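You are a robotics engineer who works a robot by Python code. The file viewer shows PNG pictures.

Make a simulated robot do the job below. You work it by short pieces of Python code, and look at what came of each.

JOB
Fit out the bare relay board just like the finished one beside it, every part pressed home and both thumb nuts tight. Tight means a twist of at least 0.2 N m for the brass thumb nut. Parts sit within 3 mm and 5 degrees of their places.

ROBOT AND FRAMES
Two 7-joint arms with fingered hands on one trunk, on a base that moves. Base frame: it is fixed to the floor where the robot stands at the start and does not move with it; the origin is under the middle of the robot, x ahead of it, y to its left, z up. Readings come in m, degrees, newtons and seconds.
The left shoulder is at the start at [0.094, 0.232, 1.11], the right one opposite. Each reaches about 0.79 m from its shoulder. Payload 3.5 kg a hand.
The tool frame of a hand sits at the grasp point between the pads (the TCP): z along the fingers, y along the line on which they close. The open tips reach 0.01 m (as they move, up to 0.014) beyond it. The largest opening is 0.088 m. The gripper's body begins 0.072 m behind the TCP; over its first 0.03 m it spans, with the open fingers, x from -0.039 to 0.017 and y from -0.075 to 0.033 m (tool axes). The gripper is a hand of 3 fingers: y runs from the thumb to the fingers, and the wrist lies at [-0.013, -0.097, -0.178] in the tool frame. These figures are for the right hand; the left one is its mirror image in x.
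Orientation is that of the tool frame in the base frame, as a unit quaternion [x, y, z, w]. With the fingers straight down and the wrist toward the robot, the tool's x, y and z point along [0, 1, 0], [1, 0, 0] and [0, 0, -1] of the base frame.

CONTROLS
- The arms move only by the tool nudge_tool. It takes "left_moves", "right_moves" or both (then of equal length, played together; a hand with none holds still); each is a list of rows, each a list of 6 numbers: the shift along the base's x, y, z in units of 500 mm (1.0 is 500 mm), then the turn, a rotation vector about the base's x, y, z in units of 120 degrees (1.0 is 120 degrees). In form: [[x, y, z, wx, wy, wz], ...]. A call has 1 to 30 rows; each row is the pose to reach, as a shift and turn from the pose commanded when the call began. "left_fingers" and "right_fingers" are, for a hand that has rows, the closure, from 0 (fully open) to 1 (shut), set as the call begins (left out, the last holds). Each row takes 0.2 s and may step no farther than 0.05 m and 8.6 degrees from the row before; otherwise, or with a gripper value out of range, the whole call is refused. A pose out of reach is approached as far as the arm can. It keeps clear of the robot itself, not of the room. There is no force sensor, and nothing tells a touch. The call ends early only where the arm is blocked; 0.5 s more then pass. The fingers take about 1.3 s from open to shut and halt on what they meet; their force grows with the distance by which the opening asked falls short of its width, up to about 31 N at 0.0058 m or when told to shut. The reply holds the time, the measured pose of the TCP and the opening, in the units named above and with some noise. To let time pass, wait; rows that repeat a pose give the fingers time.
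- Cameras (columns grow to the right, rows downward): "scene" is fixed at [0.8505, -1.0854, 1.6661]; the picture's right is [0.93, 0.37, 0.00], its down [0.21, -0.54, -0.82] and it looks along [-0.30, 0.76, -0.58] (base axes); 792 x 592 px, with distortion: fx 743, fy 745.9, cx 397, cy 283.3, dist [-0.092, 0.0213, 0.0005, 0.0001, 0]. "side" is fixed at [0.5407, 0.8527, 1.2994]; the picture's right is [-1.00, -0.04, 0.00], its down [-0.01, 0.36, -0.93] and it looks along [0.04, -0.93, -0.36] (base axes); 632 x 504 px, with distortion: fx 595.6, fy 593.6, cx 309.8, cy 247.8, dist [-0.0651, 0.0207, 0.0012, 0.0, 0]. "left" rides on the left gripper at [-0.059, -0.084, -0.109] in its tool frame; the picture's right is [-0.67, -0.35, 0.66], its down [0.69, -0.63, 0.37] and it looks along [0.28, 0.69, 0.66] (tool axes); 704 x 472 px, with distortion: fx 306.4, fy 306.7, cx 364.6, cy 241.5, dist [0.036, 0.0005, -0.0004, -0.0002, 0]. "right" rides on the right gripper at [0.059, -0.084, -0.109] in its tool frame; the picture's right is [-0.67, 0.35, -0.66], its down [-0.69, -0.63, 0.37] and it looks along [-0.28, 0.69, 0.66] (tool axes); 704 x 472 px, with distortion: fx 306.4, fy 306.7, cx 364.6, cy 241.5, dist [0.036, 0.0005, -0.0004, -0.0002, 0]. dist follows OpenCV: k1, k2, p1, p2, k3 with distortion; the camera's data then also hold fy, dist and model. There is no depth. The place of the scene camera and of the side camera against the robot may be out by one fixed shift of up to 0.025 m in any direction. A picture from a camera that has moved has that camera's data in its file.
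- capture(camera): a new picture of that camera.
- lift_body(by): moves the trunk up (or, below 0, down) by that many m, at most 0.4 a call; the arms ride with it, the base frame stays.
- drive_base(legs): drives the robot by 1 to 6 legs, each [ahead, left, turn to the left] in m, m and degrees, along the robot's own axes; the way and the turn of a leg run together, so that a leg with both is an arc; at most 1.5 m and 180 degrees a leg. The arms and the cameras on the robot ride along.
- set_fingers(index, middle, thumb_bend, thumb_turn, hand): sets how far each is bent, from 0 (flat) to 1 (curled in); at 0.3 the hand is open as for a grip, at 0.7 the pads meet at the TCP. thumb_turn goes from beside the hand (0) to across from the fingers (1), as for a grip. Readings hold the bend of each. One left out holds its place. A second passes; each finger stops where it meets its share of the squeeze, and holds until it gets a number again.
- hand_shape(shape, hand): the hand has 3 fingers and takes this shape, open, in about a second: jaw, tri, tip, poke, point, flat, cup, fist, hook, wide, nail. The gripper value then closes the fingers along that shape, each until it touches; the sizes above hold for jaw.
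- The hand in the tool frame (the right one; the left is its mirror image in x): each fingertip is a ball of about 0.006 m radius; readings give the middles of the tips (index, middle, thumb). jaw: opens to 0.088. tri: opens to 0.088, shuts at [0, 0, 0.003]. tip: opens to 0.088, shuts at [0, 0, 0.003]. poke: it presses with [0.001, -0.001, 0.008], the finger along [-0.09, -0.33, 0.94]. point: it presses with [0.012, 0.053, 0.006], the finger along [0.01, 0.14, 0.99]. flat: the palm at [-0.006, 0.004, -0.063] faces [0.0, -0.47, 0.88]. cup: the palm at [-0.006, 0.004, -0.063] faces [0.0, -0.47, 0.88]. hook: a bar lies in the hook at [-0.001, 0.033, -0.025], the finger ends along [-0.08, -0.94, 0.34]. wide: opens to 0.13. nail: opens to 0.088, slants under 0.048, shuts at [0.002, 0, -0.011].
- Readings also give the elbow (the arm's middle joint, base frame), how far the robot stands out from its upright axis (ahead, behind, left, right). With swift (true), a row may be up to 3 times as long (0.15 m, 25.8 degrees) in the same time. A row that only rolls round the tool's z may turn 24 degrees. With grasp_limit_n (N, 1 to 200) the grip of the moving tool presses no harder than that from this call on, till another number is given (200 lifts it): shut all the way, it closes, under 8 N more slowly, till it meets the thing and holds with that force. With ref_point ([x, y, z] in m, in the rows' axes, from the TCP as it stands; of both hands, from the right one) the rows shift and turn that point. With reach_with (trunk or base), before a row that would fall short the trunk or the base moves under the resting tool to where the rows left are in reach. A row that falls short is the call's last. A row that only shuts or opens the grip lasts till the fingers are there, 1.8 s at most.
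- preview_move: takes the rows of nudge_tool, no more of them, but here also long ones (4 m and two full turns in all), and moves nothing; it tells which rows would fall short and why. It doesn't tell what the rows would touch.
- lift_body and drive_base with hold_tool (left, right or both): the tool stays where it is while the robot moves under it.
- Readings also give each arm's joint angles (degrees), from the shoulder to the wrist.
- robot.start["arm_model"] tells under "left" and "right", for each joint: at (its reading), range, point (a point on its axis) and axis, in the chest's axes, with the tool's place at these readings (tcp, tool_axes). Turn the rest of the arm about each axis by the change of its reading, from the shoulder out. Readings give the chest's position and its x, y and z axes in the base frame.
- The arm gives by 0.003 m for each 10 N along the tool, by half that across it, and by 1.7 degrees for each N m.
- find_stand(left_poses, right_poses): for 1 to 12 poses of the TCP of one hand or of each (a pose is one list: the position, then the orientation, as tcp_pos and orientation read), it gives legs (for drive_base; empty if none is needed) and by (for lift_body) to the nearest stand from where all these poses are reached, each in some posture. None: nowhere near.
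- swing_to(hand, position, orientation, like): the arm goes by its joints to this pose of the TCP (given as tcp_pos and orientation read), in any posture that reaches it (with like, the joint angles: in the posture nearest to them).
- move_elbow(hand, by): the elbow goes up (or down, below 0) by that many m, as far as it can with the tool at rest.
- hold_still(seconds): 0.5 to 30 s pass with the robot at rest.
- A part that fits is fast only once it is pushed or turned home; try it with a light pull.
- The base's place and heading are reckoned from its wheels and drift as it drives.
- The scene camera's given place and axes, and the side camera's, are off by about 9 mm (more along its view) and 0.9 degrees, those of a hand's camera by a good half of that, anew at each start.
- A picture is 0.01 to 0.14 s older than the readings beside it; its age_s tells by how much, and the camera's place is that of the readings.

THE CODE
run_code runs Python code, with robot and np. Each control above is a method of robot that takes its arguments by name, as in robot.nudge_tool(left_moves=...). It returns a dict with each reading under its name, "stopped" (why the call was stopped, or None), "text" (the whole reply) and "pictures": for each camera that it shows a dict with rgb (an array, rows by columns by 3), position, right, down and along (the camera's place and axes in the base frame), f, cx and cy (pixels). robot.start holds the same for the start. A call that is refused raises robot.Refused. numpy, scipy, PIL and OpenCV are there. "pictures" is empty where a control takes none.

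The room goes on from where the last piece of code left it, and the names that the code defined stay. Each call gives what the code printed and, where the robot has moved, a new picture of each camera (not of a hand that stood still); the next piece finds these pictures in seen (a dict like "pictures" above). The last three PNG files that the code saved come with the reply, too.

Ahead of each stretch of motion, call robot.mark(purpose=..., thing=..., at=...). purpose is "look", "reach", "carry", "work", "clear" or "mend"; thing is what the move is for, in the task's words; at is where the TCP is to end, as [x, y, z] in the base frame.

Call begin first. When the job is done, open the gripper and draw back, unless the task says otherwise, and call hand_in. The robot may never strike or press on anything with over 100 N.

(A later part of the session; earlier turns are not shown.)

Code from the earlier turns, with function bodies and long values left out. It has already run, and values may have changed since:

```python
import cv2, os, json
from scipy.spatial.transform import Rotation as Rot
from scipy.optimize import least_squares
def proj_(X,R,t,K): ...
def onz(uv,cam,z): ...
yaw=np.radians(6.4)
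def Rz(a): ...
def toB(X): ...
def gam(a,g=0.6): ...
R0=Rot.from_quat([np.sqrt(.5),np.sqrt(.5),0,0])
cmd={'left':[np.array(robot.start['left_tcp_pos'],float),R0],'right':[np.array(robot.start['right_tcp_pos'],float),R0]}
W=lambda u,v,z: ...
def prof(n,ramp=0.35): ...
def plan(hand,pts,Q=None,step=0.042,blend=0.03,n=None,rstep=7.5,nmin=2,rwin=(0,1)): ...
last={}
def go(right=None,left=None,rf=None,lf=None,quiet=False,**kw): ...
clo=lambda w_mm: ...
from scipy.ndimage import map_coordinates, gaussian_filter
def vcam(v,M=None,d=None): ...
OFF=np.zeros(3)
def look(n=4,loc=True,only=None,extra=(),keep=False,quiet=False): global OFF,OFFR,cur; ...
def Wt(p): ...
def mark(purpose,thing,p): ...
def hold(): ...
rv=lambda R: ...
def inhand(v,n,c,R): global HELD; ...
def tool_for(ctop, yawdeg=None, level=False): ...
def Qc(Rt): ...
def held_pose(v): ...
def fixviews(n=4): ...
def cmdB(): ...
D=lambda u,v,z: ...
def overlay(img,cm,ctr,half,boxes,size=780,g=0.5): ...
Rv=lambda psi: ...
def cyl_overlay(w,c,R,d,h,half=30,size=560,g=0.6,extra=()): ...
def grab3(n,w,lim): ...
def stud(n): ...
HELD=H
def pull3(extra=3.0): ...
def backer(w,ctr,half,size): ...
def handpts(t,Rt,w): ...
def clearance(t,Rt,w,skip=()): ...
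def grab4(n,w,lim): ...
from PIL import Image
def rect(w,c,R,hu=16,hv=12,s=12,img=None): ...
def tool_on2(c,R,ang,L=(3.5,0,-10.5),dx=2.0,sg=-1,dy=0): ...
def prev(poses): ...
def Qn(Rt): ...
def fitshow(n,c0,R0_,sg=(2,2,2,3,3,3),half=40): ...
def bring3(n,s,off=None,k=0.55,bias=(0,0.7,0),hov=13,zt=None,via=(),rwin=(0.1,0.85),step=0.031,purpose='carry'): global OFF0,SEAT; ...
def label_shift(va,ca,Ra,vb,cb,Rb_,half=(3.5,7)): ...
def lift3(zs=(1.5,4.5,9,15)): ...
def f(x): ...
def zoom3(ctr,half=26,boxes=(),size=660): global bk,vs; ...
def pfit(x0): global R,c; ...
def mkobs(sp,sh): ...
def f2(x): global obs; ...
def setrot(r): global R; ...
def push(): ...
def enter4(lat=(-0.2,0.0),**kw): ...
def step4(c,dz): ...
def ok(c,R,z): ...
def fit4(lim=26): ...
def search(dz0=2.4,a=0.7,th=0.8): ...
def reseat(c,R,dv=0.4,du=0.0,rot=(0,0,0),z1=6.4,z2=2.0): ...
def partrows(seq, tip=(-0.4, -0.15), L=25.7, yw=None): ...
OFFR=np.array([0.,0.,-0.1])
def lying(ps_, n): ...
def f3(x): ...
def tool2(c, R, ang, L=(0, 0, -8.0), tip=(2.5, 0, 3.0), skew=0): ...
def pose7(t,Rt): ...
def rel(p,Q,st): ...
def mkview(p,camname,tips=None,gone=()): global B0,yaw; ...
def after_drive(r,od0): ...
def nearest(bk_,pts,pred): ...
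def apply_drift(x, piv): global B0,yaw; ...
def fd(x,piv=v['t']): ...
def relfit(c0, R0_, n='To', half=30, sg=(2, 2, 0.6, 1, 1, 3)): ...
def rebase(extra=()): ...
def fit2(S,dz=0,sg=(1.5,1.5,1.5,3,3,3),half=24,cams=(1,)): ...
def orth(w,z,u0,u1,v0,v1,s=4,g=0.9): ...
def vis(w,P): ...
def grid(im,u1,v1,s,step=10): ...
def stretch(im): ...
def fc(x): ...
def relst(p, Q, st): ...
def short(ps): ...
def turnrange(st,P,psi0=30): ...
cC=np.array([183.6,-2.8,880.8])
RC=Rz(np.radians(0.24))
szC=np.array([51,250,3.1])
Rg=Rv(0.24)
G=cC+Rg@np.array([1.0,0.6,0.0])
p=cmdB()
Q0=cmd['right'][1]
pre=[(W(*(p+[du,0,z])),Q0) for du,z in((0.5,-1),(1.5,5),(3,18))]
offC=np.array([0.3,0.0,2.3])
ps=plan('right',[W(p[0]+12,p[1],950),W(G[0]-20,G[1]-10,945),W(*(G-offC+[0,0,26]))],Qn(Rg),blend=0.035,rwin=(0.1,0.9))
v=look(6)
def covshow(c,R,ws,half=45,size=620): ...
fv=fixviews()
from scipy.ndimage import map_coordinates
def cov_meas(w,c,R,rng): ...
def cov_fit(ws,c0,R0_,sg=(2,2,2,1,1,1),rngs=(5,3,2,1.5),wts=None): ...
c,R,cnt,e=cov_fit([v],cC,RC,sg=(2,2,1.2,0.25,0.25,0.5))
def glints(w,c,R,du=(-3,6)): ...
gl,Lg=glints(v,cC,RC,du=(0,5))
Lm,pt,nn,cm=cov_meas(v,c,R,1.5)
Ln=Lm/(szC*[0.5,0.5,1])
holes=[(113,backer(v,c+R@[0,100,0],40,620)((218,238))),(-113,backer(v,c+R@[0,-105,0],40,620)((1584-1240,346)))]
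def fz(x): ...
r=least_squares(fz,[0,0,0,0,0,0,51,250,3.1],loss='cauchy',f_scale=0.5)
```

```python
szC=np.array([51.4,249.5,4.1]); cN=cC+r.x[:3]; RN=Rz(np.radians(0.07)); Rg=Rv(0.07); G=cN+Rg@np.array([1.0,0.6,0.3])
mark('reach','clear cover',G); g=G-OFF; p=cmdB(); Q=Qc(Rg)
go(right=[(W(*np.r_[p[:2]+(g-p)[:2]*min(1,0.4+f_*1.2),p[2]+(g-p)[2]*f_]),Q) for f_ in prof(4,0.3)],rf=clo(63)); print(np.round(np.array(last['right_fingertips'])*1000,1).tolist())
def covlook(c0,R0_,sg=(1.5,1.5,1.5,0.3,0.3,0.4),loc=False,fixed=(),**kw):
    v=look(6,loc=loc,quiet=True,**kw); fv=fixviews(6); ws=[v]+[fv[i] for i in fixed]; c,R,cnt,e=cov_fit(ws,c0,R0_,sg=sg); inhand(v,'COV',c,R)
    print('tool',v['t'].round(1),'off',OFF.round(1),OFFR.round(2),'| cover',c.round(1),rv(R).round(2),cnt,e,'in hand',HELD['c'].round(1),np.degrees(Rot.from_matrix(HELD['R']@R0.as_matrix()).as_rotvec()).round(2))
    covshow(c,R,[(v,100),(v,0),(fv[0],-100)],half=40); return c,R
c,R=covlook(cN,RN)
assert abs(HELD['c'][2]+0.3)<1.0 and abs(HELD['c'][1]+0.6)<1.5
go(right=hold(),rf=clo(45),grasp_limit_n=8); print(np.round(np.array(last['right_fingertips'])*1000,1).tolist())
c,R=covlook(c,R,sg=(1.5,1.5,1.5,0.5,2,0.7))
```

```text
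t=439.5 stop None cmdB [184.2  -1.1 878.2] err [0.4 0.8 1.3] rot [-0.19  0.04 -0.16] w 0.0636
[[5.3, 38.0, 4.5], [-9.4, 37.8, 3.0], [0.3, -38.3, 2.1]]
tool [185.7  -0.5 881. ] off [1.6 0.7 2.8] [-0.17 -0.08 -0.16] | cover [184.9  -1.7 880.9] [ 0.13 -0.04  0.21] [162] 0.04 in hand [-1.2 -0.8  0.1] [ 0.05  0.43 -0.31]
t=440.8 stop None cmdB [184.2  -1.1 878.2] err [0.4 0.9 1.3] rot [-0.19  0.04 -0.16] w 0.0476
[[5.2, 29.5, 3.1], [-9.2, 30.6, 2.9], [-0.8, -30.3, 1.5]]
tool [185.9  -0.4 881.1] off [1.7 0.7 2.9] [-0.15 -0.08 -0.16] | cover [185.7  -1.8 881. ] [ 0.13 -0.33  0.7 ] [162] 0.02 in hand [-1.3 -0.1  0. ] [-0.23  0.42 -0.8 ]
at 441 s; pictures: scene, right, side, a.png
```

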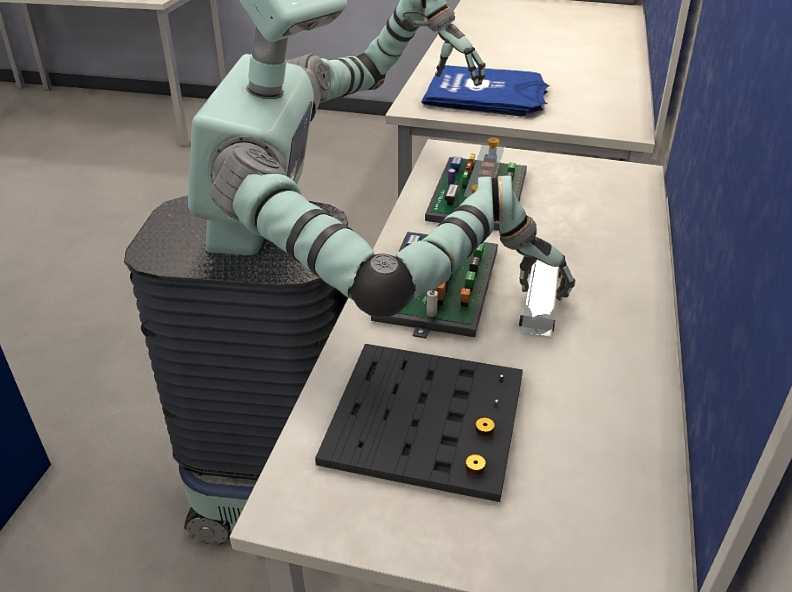

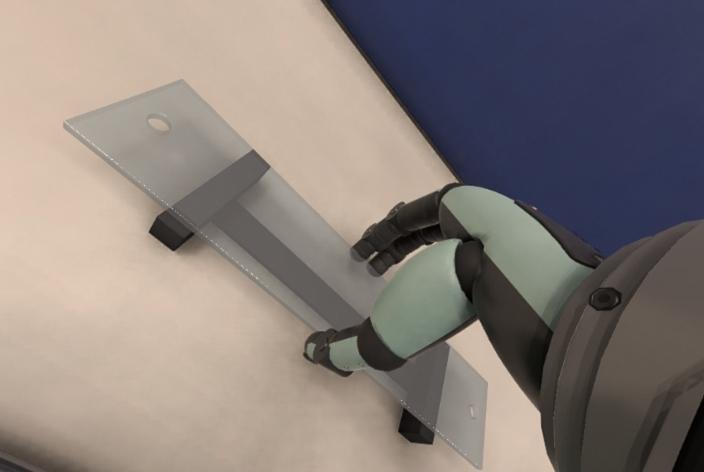

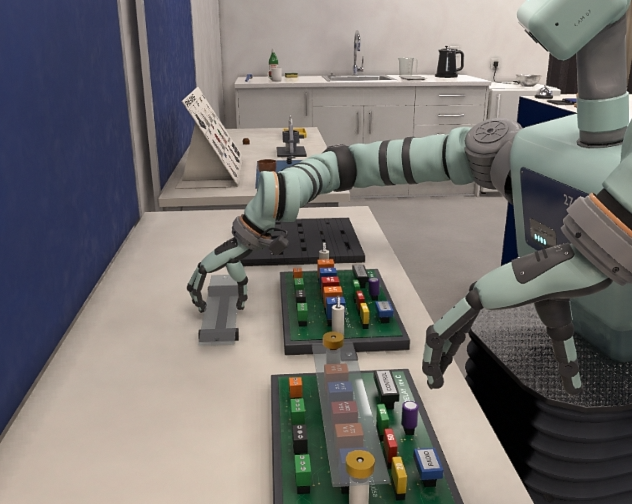

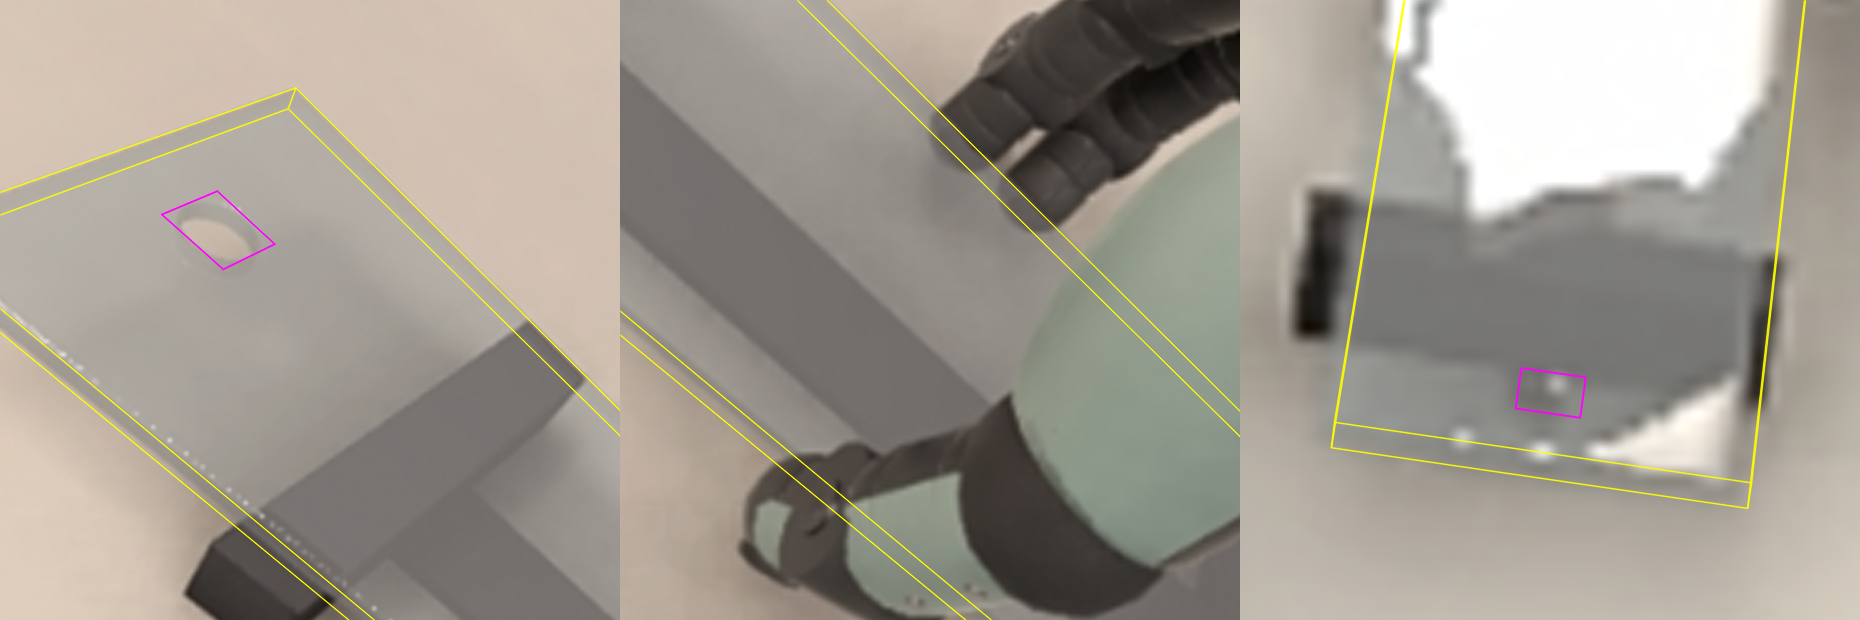

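```python
sm,sp_=stud('studm')-[0.5,0,0],stud('studp')-[0.5,0,0]; CS=np.r_[((sm+sp_)/2)[:2],924.8+4.1]; CY=np.degrees(np.arctan2(-(sp_-sm)[0],(sp_-sm)[1])); print(CS,CY)
mark('carry','clear cover',CS+[0,1.3,0])
p,Q=cmd['right']; go(right=[(p+D(0,0,z),Q) for z in(2,7,14,20)]); print(np.round(np.array(last['right_fingertips'])*1000,1).tolist())
v=look(loc=False,quiet=True); c,R=covlook(*held_pose(v),sg=(1.5,1.5,1.5,2,2,1))
```

```text
[  5.1473  -3.5361 928.9   ] 0.1754897854428111
t=442.0 stop None cmdB [184.2  -1.1 898.2] err [0.8 1.2 1.8] rot [-0.19  0.04 -0.16] w 0.0474
[[5.2, 29.5, 3.1], [-9.5, 29.6, 2.7], [-0.8, -30.3, 1.5]]
tool [184.3  -1.8 899.8] off [ 0.2 -0.7  1.7] [-0.26 -0.07 -0.11] | cover [184.2  -3.1 899.6] [ 1.88 -0.25  0.55] [156] 0.04 in hand [-1.3 -0.2  0.2] [-0.16  2.27 -0.6 ]
at 442 s; pictures: scene, right, side, a.png
```

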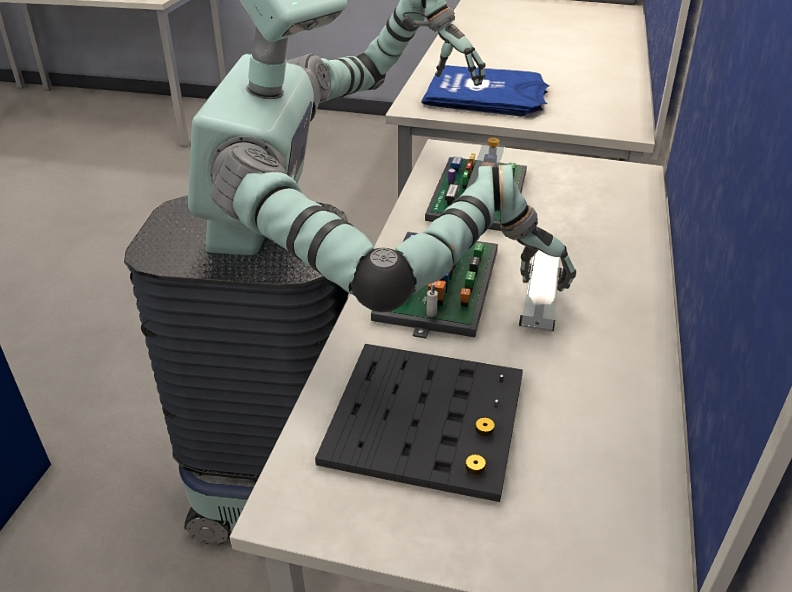

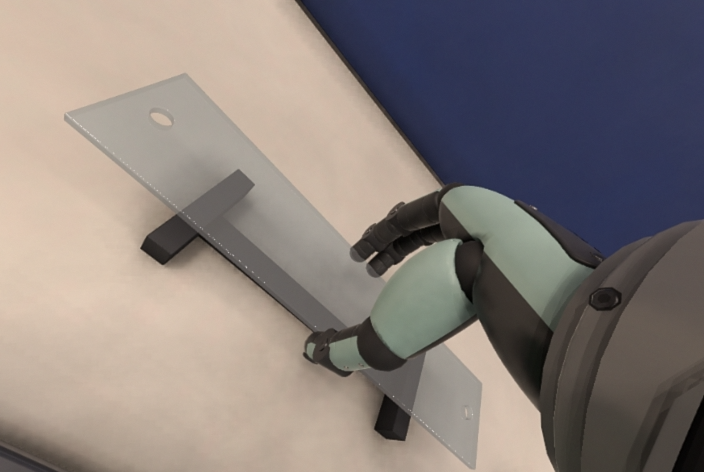

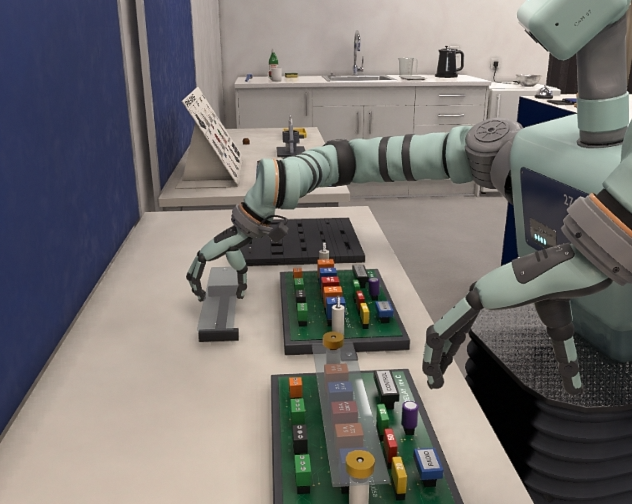

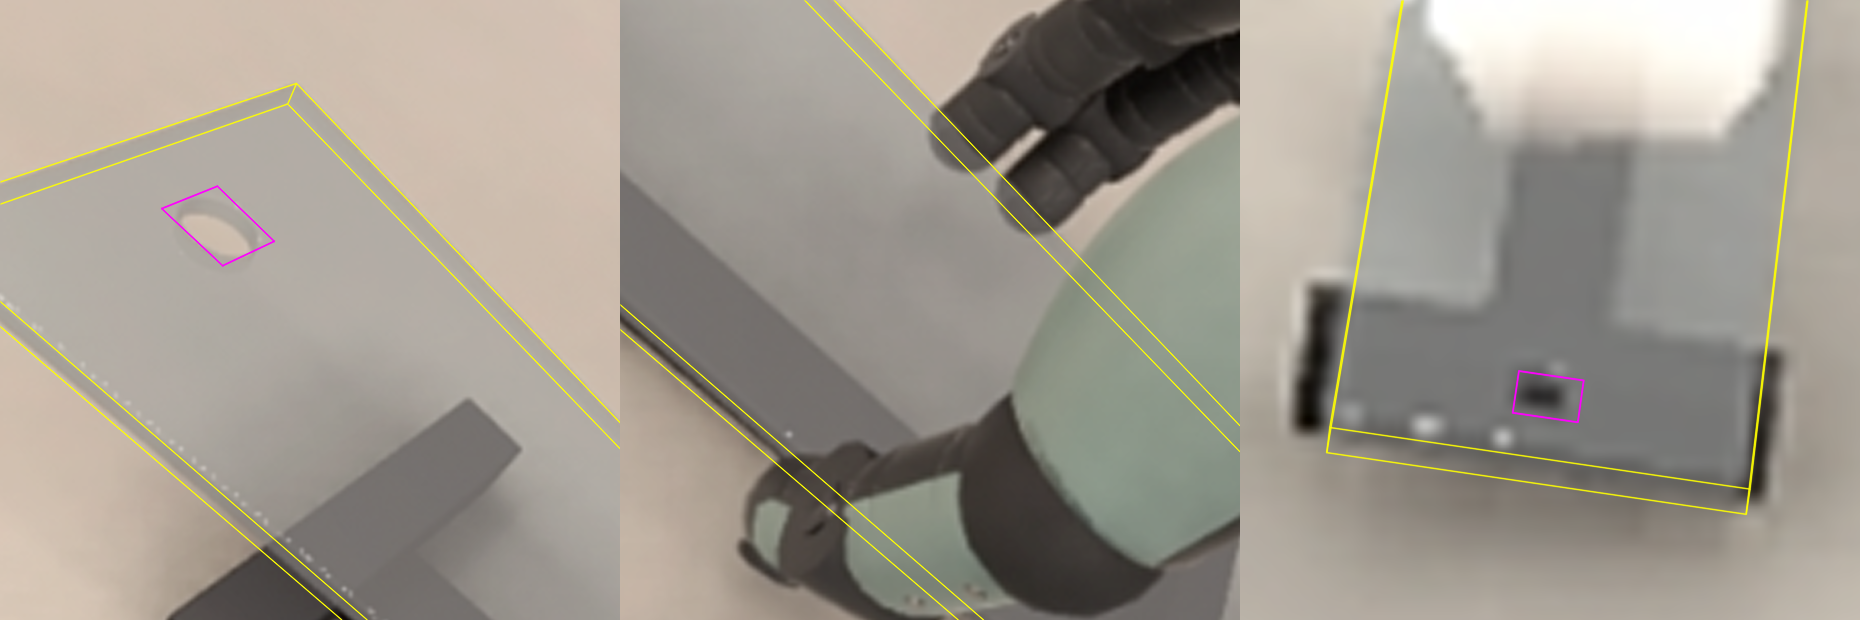

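```python
import inspect
print(HELD); print(cmdB()); print(OFF, OFFR); print(CS,CY,szC)
print(cur.keys() if isinstance(cur,dict) else type(cur))
print({k:v for k,v in last.items() if k not in('pictures','text')})
```

```text
{'n': 'COV', 'c': array([-1.3127, -0.1754,  0.227 ]), 'R': array([[ 0.0104,  0.9992, -0.0396],
       [ 0.9999, -0.0105, -0.0025],
       [-0.003 , -0.0396, -0.9992]])}
[184.162   -1.1144 898.1544]
[ 0.1671 -0.691   1.683 ] [-0.2563 -0.066  -0.1119]
[  5.1473  -3.5361 928.9   ] 0.1754897854428111 [ 51.4 249.5   4.1]
dict_keys(['cam', 'nom', 'img', 'rgb', 'gone', 'd', 'mask', 'extra', 'tips', 't', 'Rt', 'off', 'offr'])
{'stopped': None, 'time_s': 442.0, 'left_tcp_pos': [0.4176, 0.4698, 1.0615], 'left_orientation': [0.766, 0.643, -0.002, 0.001], 'left_grip_width': 0.0878, 'left_shape': 'jaw', 'left_bend': [0.3, 0.3, 0.3, 0.97], 'left_fingertips': [[-0.0052, 0.0497, 0.0021], [0.0081, 0.0493, 0.0022], [0.0001, -0.0504, 0.0005]], 'left_joint angles': [33.6, 69.5, 28.5, 120.9, 137.4, -134.2, 61.9], 'left_elbow': [0.1576, 0.5579, 1.0157], 'right_tcp_pos': [0.7293, -0.0096, 0.9], 'right_orientation': [0.669, 0.744, -0.002, 0.002], 'right_grip_width': 0.0474, 'right_shape': 'jaw', 'right_bend': [0.48, 0.48, 0.49, 1.0], 'right_fingertips': [[0.0052, 0.0295, 0.0031], [-0.0095, 0.0296, 0.0027], [-0.0008, -0.0303, 0.0015]], 'right_joint angles': [75.4, 57.0, -55.6, 104.5, 78.6, -100.1, 101.1], 'right_elbow': [0.5341, -0.3061, 1.0567], "right joints allow a turn about the tool's z of": [50.0, -150.0], 'trunk travel left (down, up)': [-0.175, 0.279], 'robot x, y, heading': [0.1049, 0.0145, 15.2], 'stands out': [0.652, 0.264, 0.589, 0.484], 'chest position': [0.1405, 0.0248, 1.0947], 'chest axes': [[0.9452, 0.2508, -0.209], [-0.2566, 0.9665, -0.0007], [0.2018, 0.0543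, 0.9779]]}
at 442 s; pictures: none, as the robot has not moved
```

```python
from PIL import Image
for cam_,nm in (('scene','a.png'),('side','b.png'),('right','c.png')):
    p_=robot.capture(camera=cam_)
    pic=p_['pictures'][cam_] if 'pictures' in p_ else p_
    im=Image.fromarray(pic['rgb']); im=im.resize((im.width*3//2,im.height*3//2),Image.LANCZOS); im.save(nm)
```

```text
at 442 s; pictures: a.png, b.png, c.png
```

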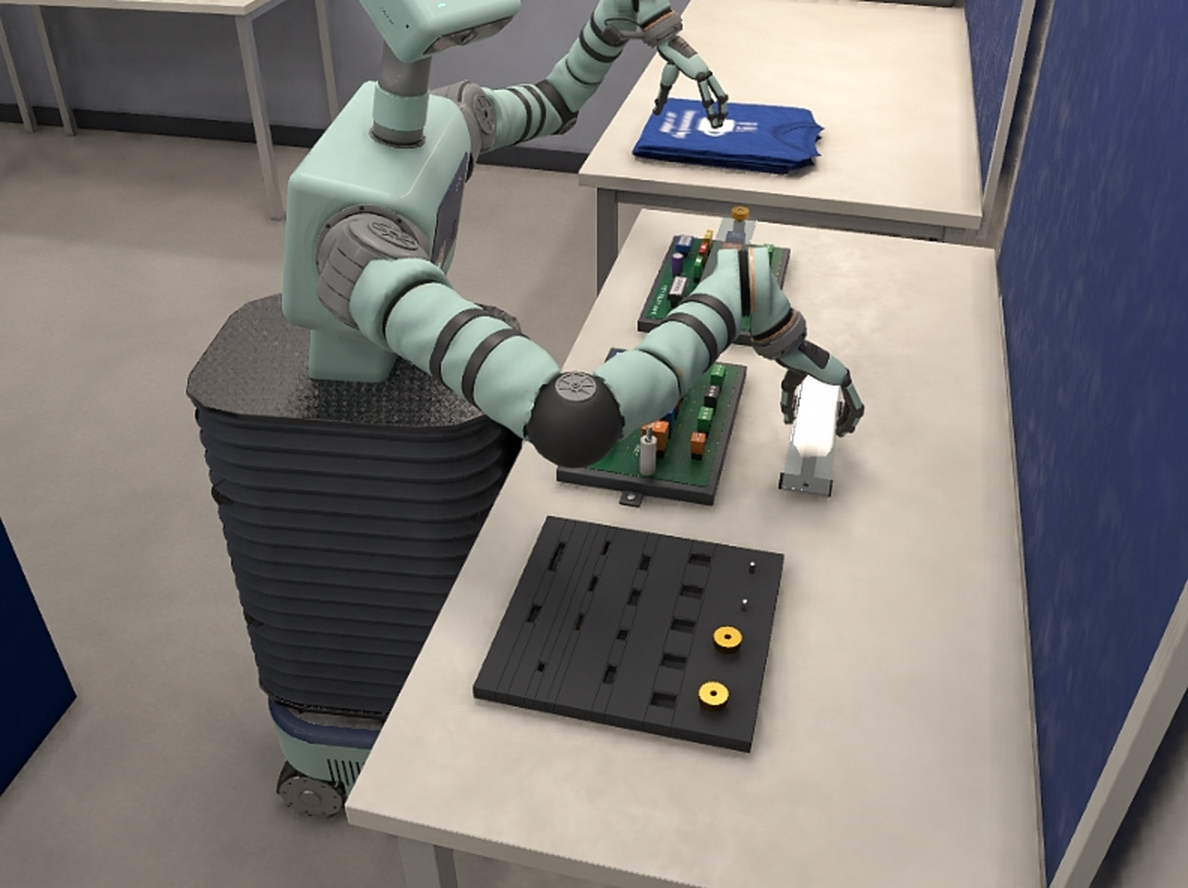

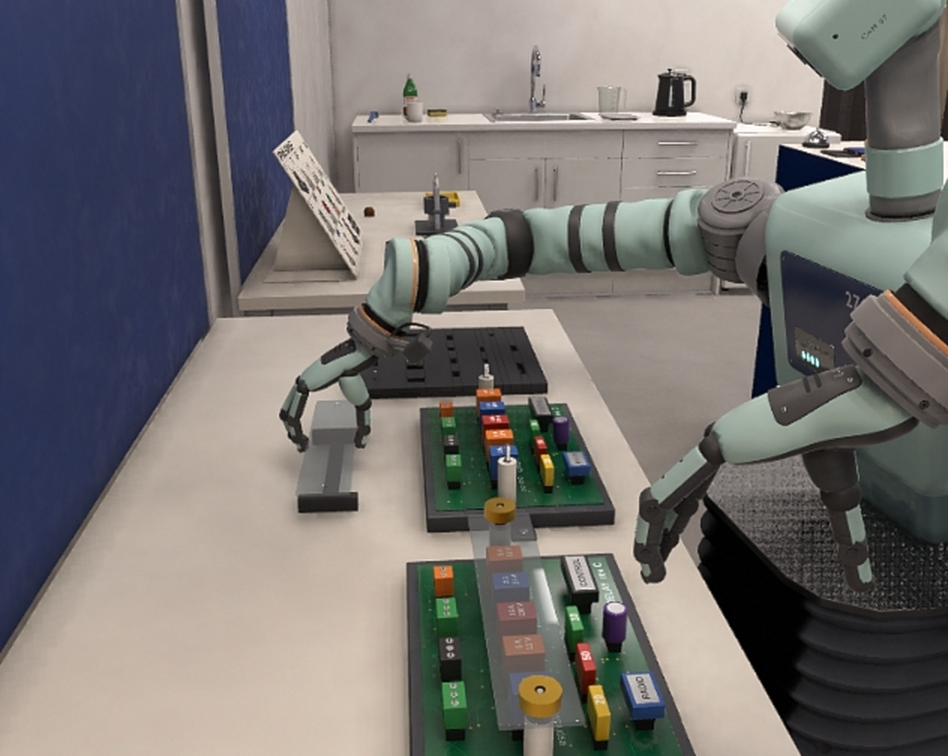

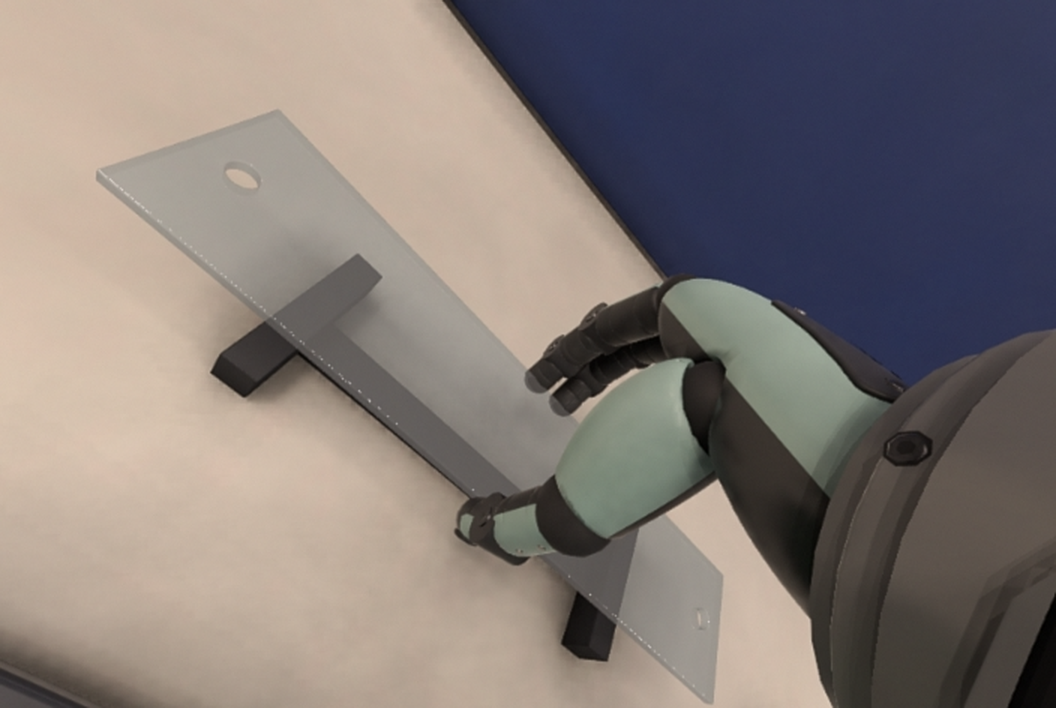

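```python
ct=CS+[0,0,956-928.9]
t_,Rt_=tool_for(ct,CY,level=True); print(t_,rv(Rt_@R0.as_matrix().T))
mark('carry','clear cover',tool_for(CS,CY,level=True)[0])
OFFsave=OFF.copy(); OFF=np.array([0.6,-0.7,2.2])
c_=cmdB()
ps=plan('right',[W(c_[0],c_[1],955),W(100,c_[1],968),W(30,t_[1],966),Wt(t_)],Qc(Rt_),step=0.022,blend=0.03)
print(len(ps)); print(prev(ps)[:400])
for p_,q_ in ps: print(np.round(toB(p_)[0]*1000,1))
```

```text
[  5.333   -2.2168 956.1744] [-2.271   0.1541 -0.4224]
15
every row is in reach
right fingertips at the last pose, as now bent (base frame): [[0.58, -0.023, 0.952], [0.582, -0.037, 0.953], [0.521, -0.034, 0.954]]
[184.2  -1.1 901.2]
[184.2  -1.1 910.1]
[184.2  -1.1 924.1]
[181.2  -1.1 941.4]
[167.7  -1.1 955.6]
[147.9  -1.1 960.6]
[127.7  -1.1 963.7]
[107.3  -1.2 966.1]
[ 86.8  -1.4 967.2]
[ 66.2  -1.6 967. ]
[ 46.3  -1.9 965.9]
[ 28.9  -1.9 962.7]
[ 15.7  -1.8 958.6]
[  7.5  -1.6 955.3]
[  4.7  -1.5 954. ]
at 442 s; pictures: scene, side
```

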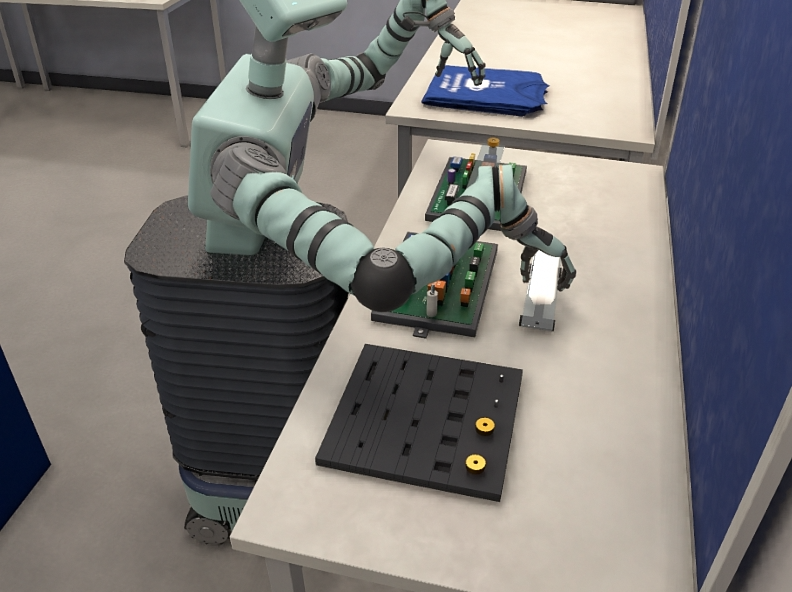

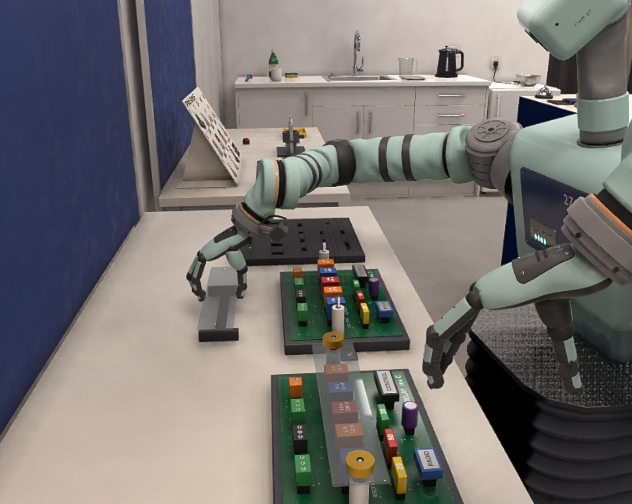

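```python
ct=CS+[0,0,961-928.9]
t_,Rt_=tool_for(ct,CY,level=True)
ps=plan('right',[W(c_[0],c_[1],955),W(100,c_[1],970),W(30,t_[1],968),Wt(t_)],Qc(Rt_),step=0.02,blend=0.03)
go(right=ps)
v=look(6); c0,R_=held_pose(v); print(c0,rv(R_))
cc,RR=covlook(c0,R_,sg=(1.5,1.5,1.5,1.0,0.5,0.6))
Image.fromarray(cv2.resize(gam(cur['rgb'],0.8),None,fx=2,fy=2,interpolation=cv2.INTER_CUBIC)).save('b.png')
```

```text
t=445.5 stop None cmdB [  4.7  -1.5 959. ] err [0.5 0.4 0.9] rot [-0.25 -0.09  0.3 ] w 0.0474
look (324, 0.1) tool [  4.7  -3.  961.9] vis-nom [-1.1  0.1 -0.4] off [-0.1 -1.5  2.9] [-0.23 -0.06  0.17] tcp-reading [ 0.5  1.9 -2. ]
[  4.4986  -4.3467 961.7172] [0.0279 0.0073 0.4534]
tool [  5.8  -3.1 962.3] off [ 1.1 -1.6  3.3] [-0.16 -0.03  0.26] | cover [  5.6  -4.3 962. ] [ 0.29 -0.03  0.48] [158] 0.02 in hand [-1.2 -0.2  0.3] [-0.22  2.47 -0.53]
at 445 s; pictures: scene, right, side, a.png, b.png
```

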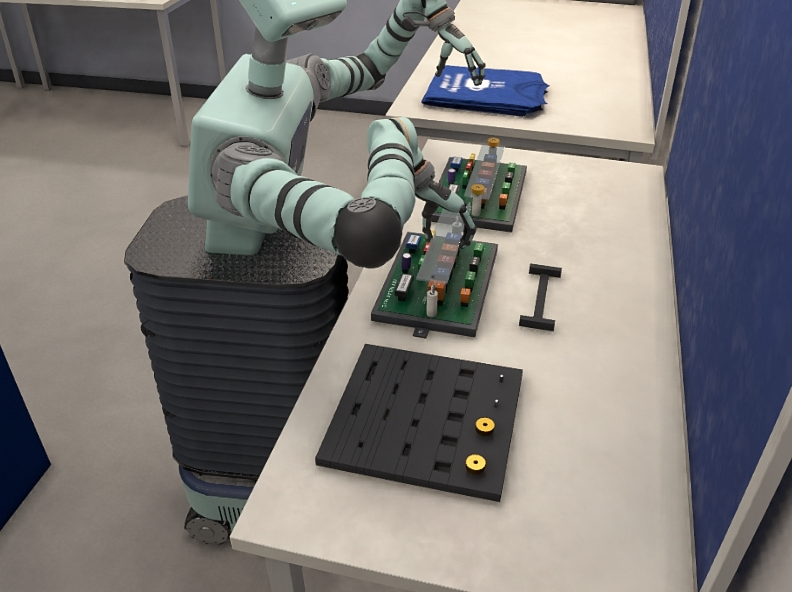

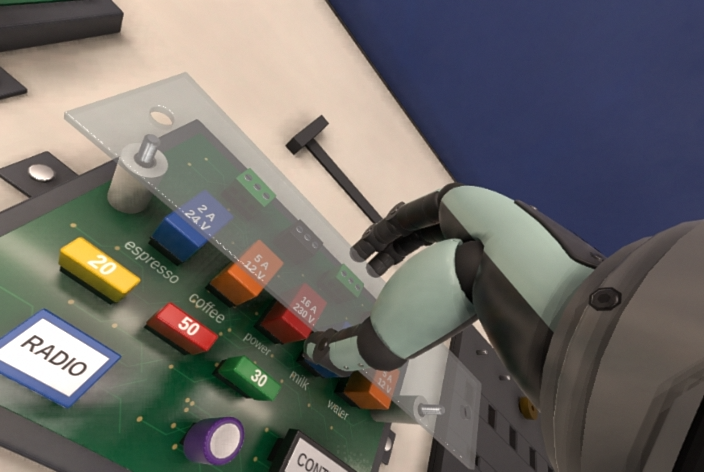

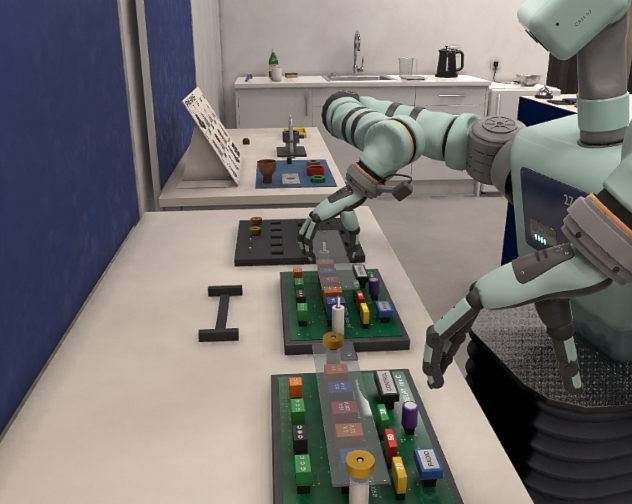

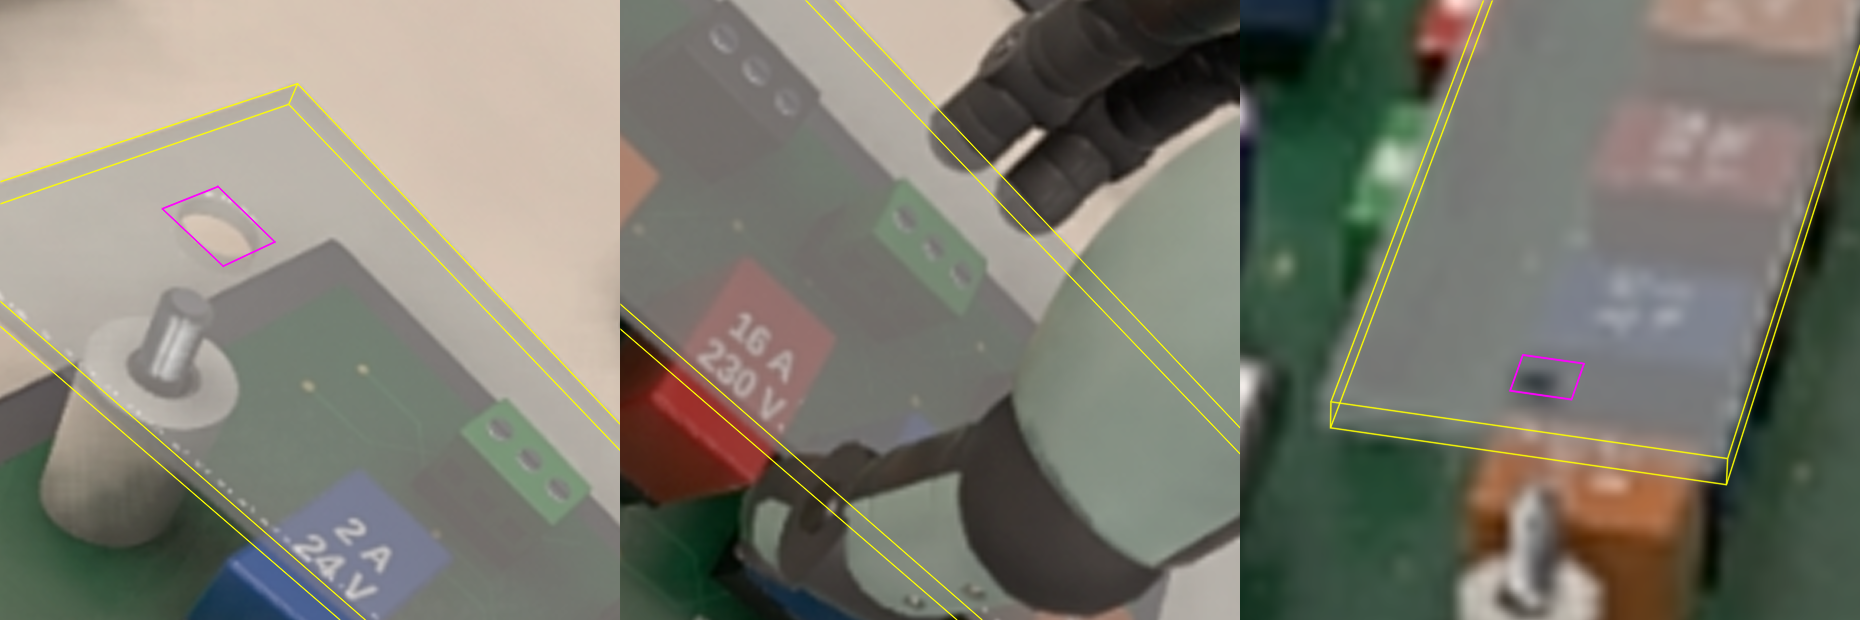

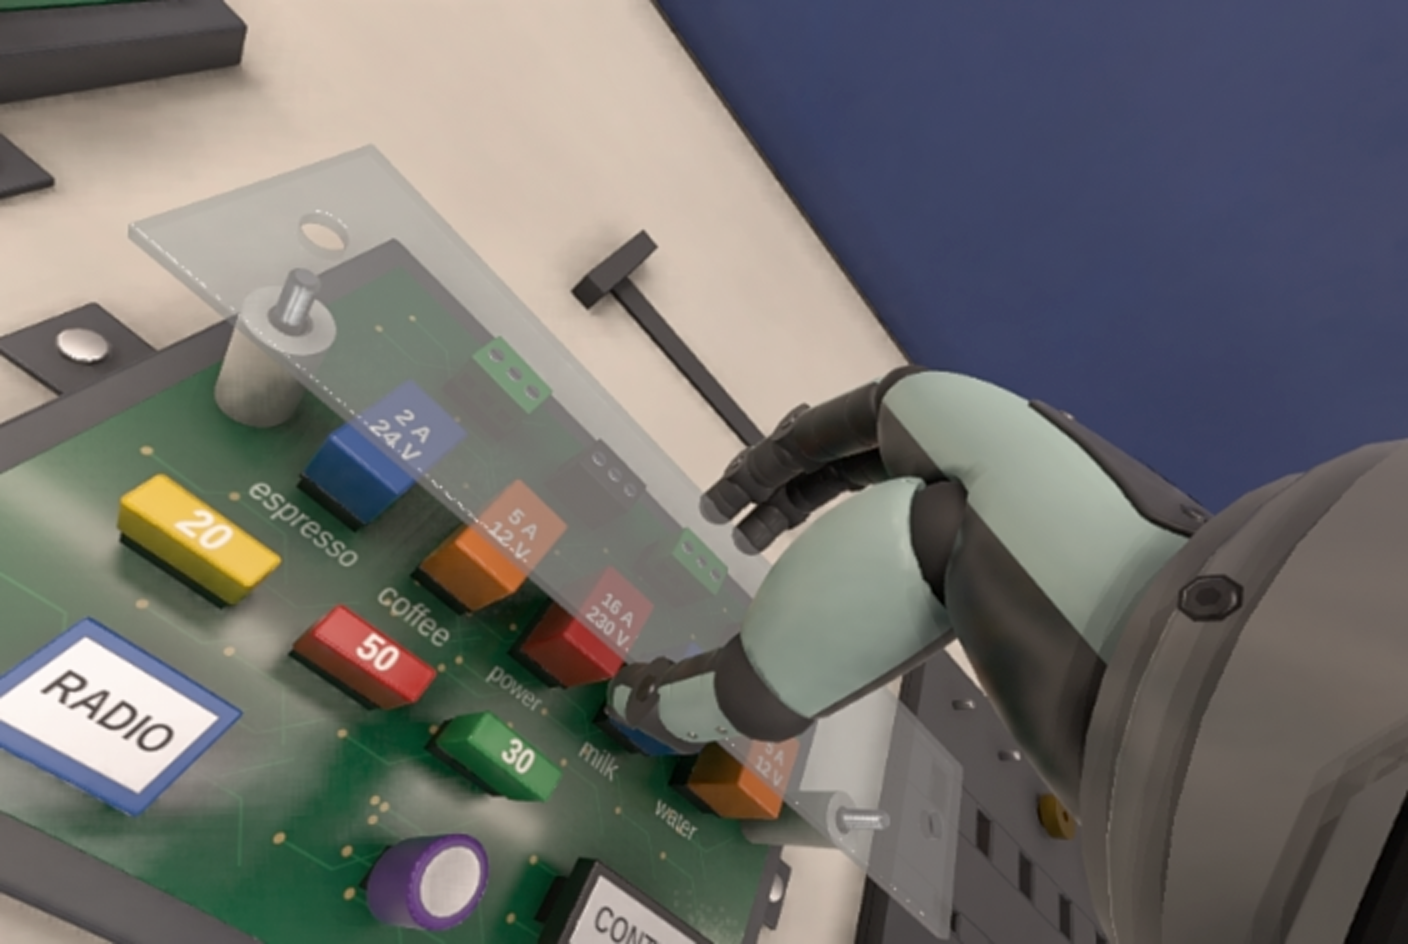

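```python
def studshow(v,c=None,R=None,half=18,size=620,fv=None):
    ims=[]
    for n in('studp','studm'):
        S_=stud(n); ex=[(np.r_[S_[:2],924.8],np.eye(3),18,0,(0,255,255))]
        if c is not None: ex+=[(c+R@[0,113 if n=='studp' else -113,0],R,8,4.1,(255,0,255))]
        ims.append(cyl_overlay(v,S_,np.eye(3),5.9,0.01,half=half,size=size,g=0.8,extra=ex))
    if fv is not None:
        ims.append(cyl_overlay(fv,S_,np.eye(3),5.9,0.01,half=half,size=size,g=0.8,extra=ex))
    Image.fromarray(np.hstack(ims)).save('a.png')
v=look(12); fv=fixviews(12)
studshow(v,cc,RR,half=26,fv=fv[0])
print(stud('studp'),stud('studm'))
for i in range(4):
    v=look(8)
```

```text
look (324, 0.09) tool [  4.7  -3.  961.9] vis-nom [-1.1  0.1 -0.4] off [-0.  -1.5  2.9] [-0.23 -0.05  0.16] tcp-reading [ 0.5  1.9 -2. ]
[  5.3012 109.4664 941.9417] [   5.9934 -116.5387  941.9417]
look (325, 0.1) tool [  4.7  -3.  961.9] vis-nom [-1.1  0.1 -0.4] off [-0.  -1.5  2.9] [-0.23 -0.05  0.17] tcp-reading [ 0.5  1.9 -2. ]
look (325, 0.1) tool [  4.7  -3.  961.9] vis-nom [-1.1  0.1 -0.4] off [-0.  -1.5  2.9] [-0.23 -0.05  0.17] tcp-reading [ 0.5  1.9 -2. ]
look (323, 0.09) tool [  4.7  -3.  961.9] vis-nom [-1.1  0.1 -0.4] off [-0.1 -1.5  2.9] [-0.23 -0.06  0.17] tcp-reading [ 0.5  1.9 -2. ]
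look (323, 0.1) tool [  4.7  -3.  961.9] vis-nom [-1.1  0.1 -0.4] off [-0.1 -1.5  2.9] [-0.23 -0.06  0.17] tcp-reading [ 0.5  1.9 -2. ]
at 445 s; pictures: a.png
```

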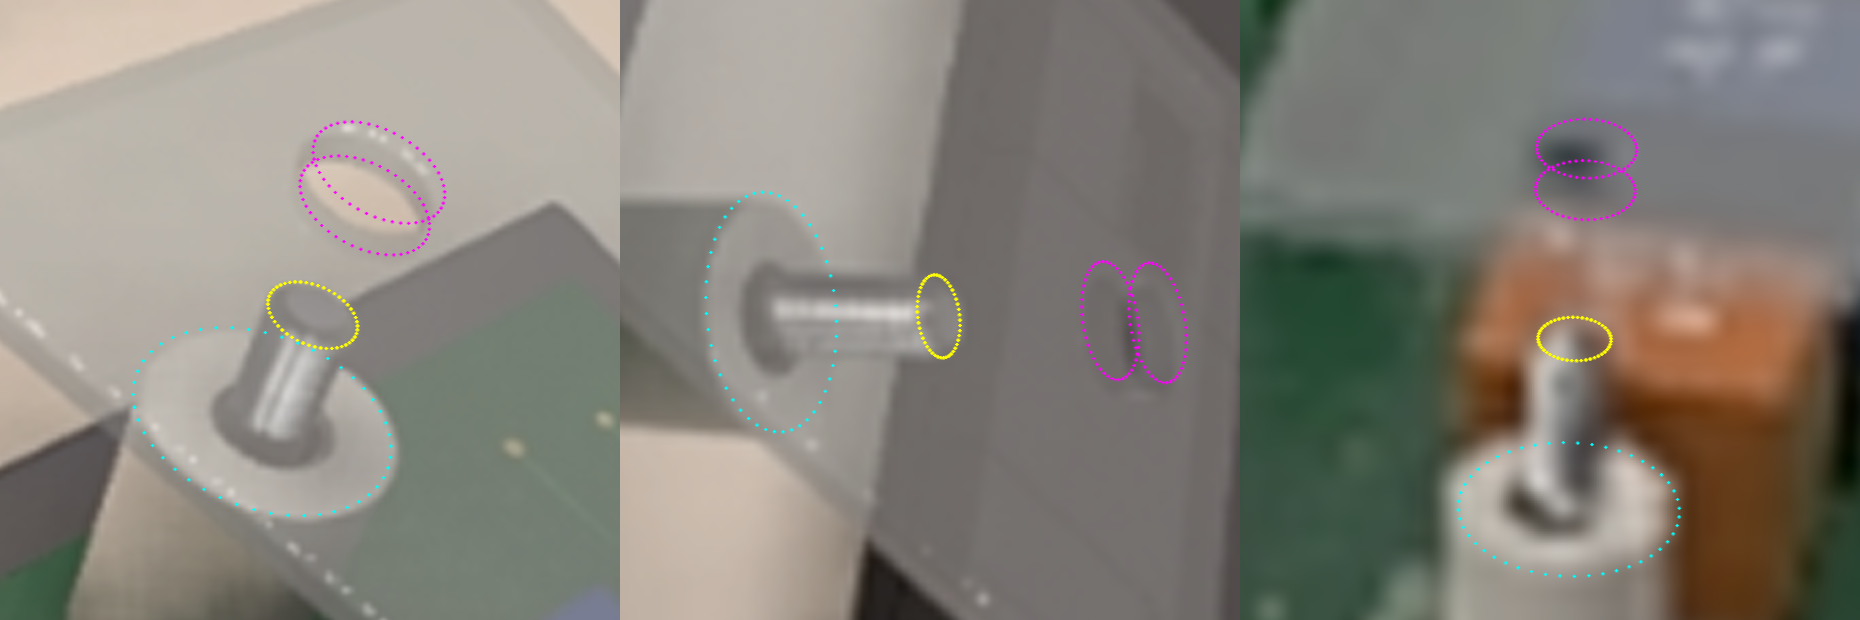

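```python
v=look(10); c0,R_=held_pose(v)
cc,RR,cnt,e=cov_fit([v],c0,R_,sg=(1.5,1.5,1.5,1.0,0.5,0.6)); inhand(v,'COV',cc,RR); print(cc,rv(RR),cnt,e,HELD['c'])
print('holes',[(cc+RR@[0,k*113,-4.1]-stud(n)).round(2) for k,n in((1,'studp'),(-1,'studm'))])
CS2=np.array([5.45,-3.54,928.9]); CY2=0.12
t_,Rt_=tool_for(CS2+[0,0,948.2-928.9],CY2,level=True)
go(right=plan('right',[Wt(t_)],Qc(Rt_),n=4))
v=look(10); c0,R_=held_pose(v)
cc,RR,cnt,e=cov_fit([v],c0,R_,sg=(1.,1.,1.,0.6,0.5,0.4)); inhand(v,'COV',cc,RR); print(cc,rv(RR),cnt,e,HELD['c'])
print('holes',[(cc+RR@[0,k*113,-4.1]-stud(n)).round(2) for k,n in((1,'studp'),(-1,'studm'))])
fv=fixviews(12); studshow(v,cc,RR,half=18,fv=fv[0])
```

```text
look (323, 0.09) tool [  4.7  -3.  961.9] vis-nom [-1.1  0.1 -0.4] off [-0.1 -1.5  2.9] [-0.23 -0.06  0.17] tcp-reading [ 0.5  1.9 -2. ]
[  4.5315  -4.2216 961.6203] [ 0.2167 -0.0556  0.3821] [158] 0.01 [-1.1846 -0.1449  0.319 ]
holes [array([-1.52, -0.68, 16.01]), array([-0.7 , -0.66, 15.15])]
t=446.5 stop None cmdB [  5.7  -0.8 945.5] err [ 1.1 -0.1  2. ] rot [ 0.14 -0.01 -0.09] w 0.0474
look (287, 0.08) tool [  6.   -1.9 948.4] vis-nom [-0.8 -1.1  0.6] off [ 0.3 -1.1  2.9] [-0.04  0.   -0.1 ] tcp-reading [ 0.7  0.9 -0.9]
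[  5.7585  -2.6549 948.1608] [ 0.233   0.0399 -1.0353] [153] 0.21 [-0.7402 -0.2358  0.3088]
holes [array([2.5 , 0.88, 2.58]), array([-2.28,  0.92,  1.66])]
at 447 s; pictures: scene, right, side, a.png
```

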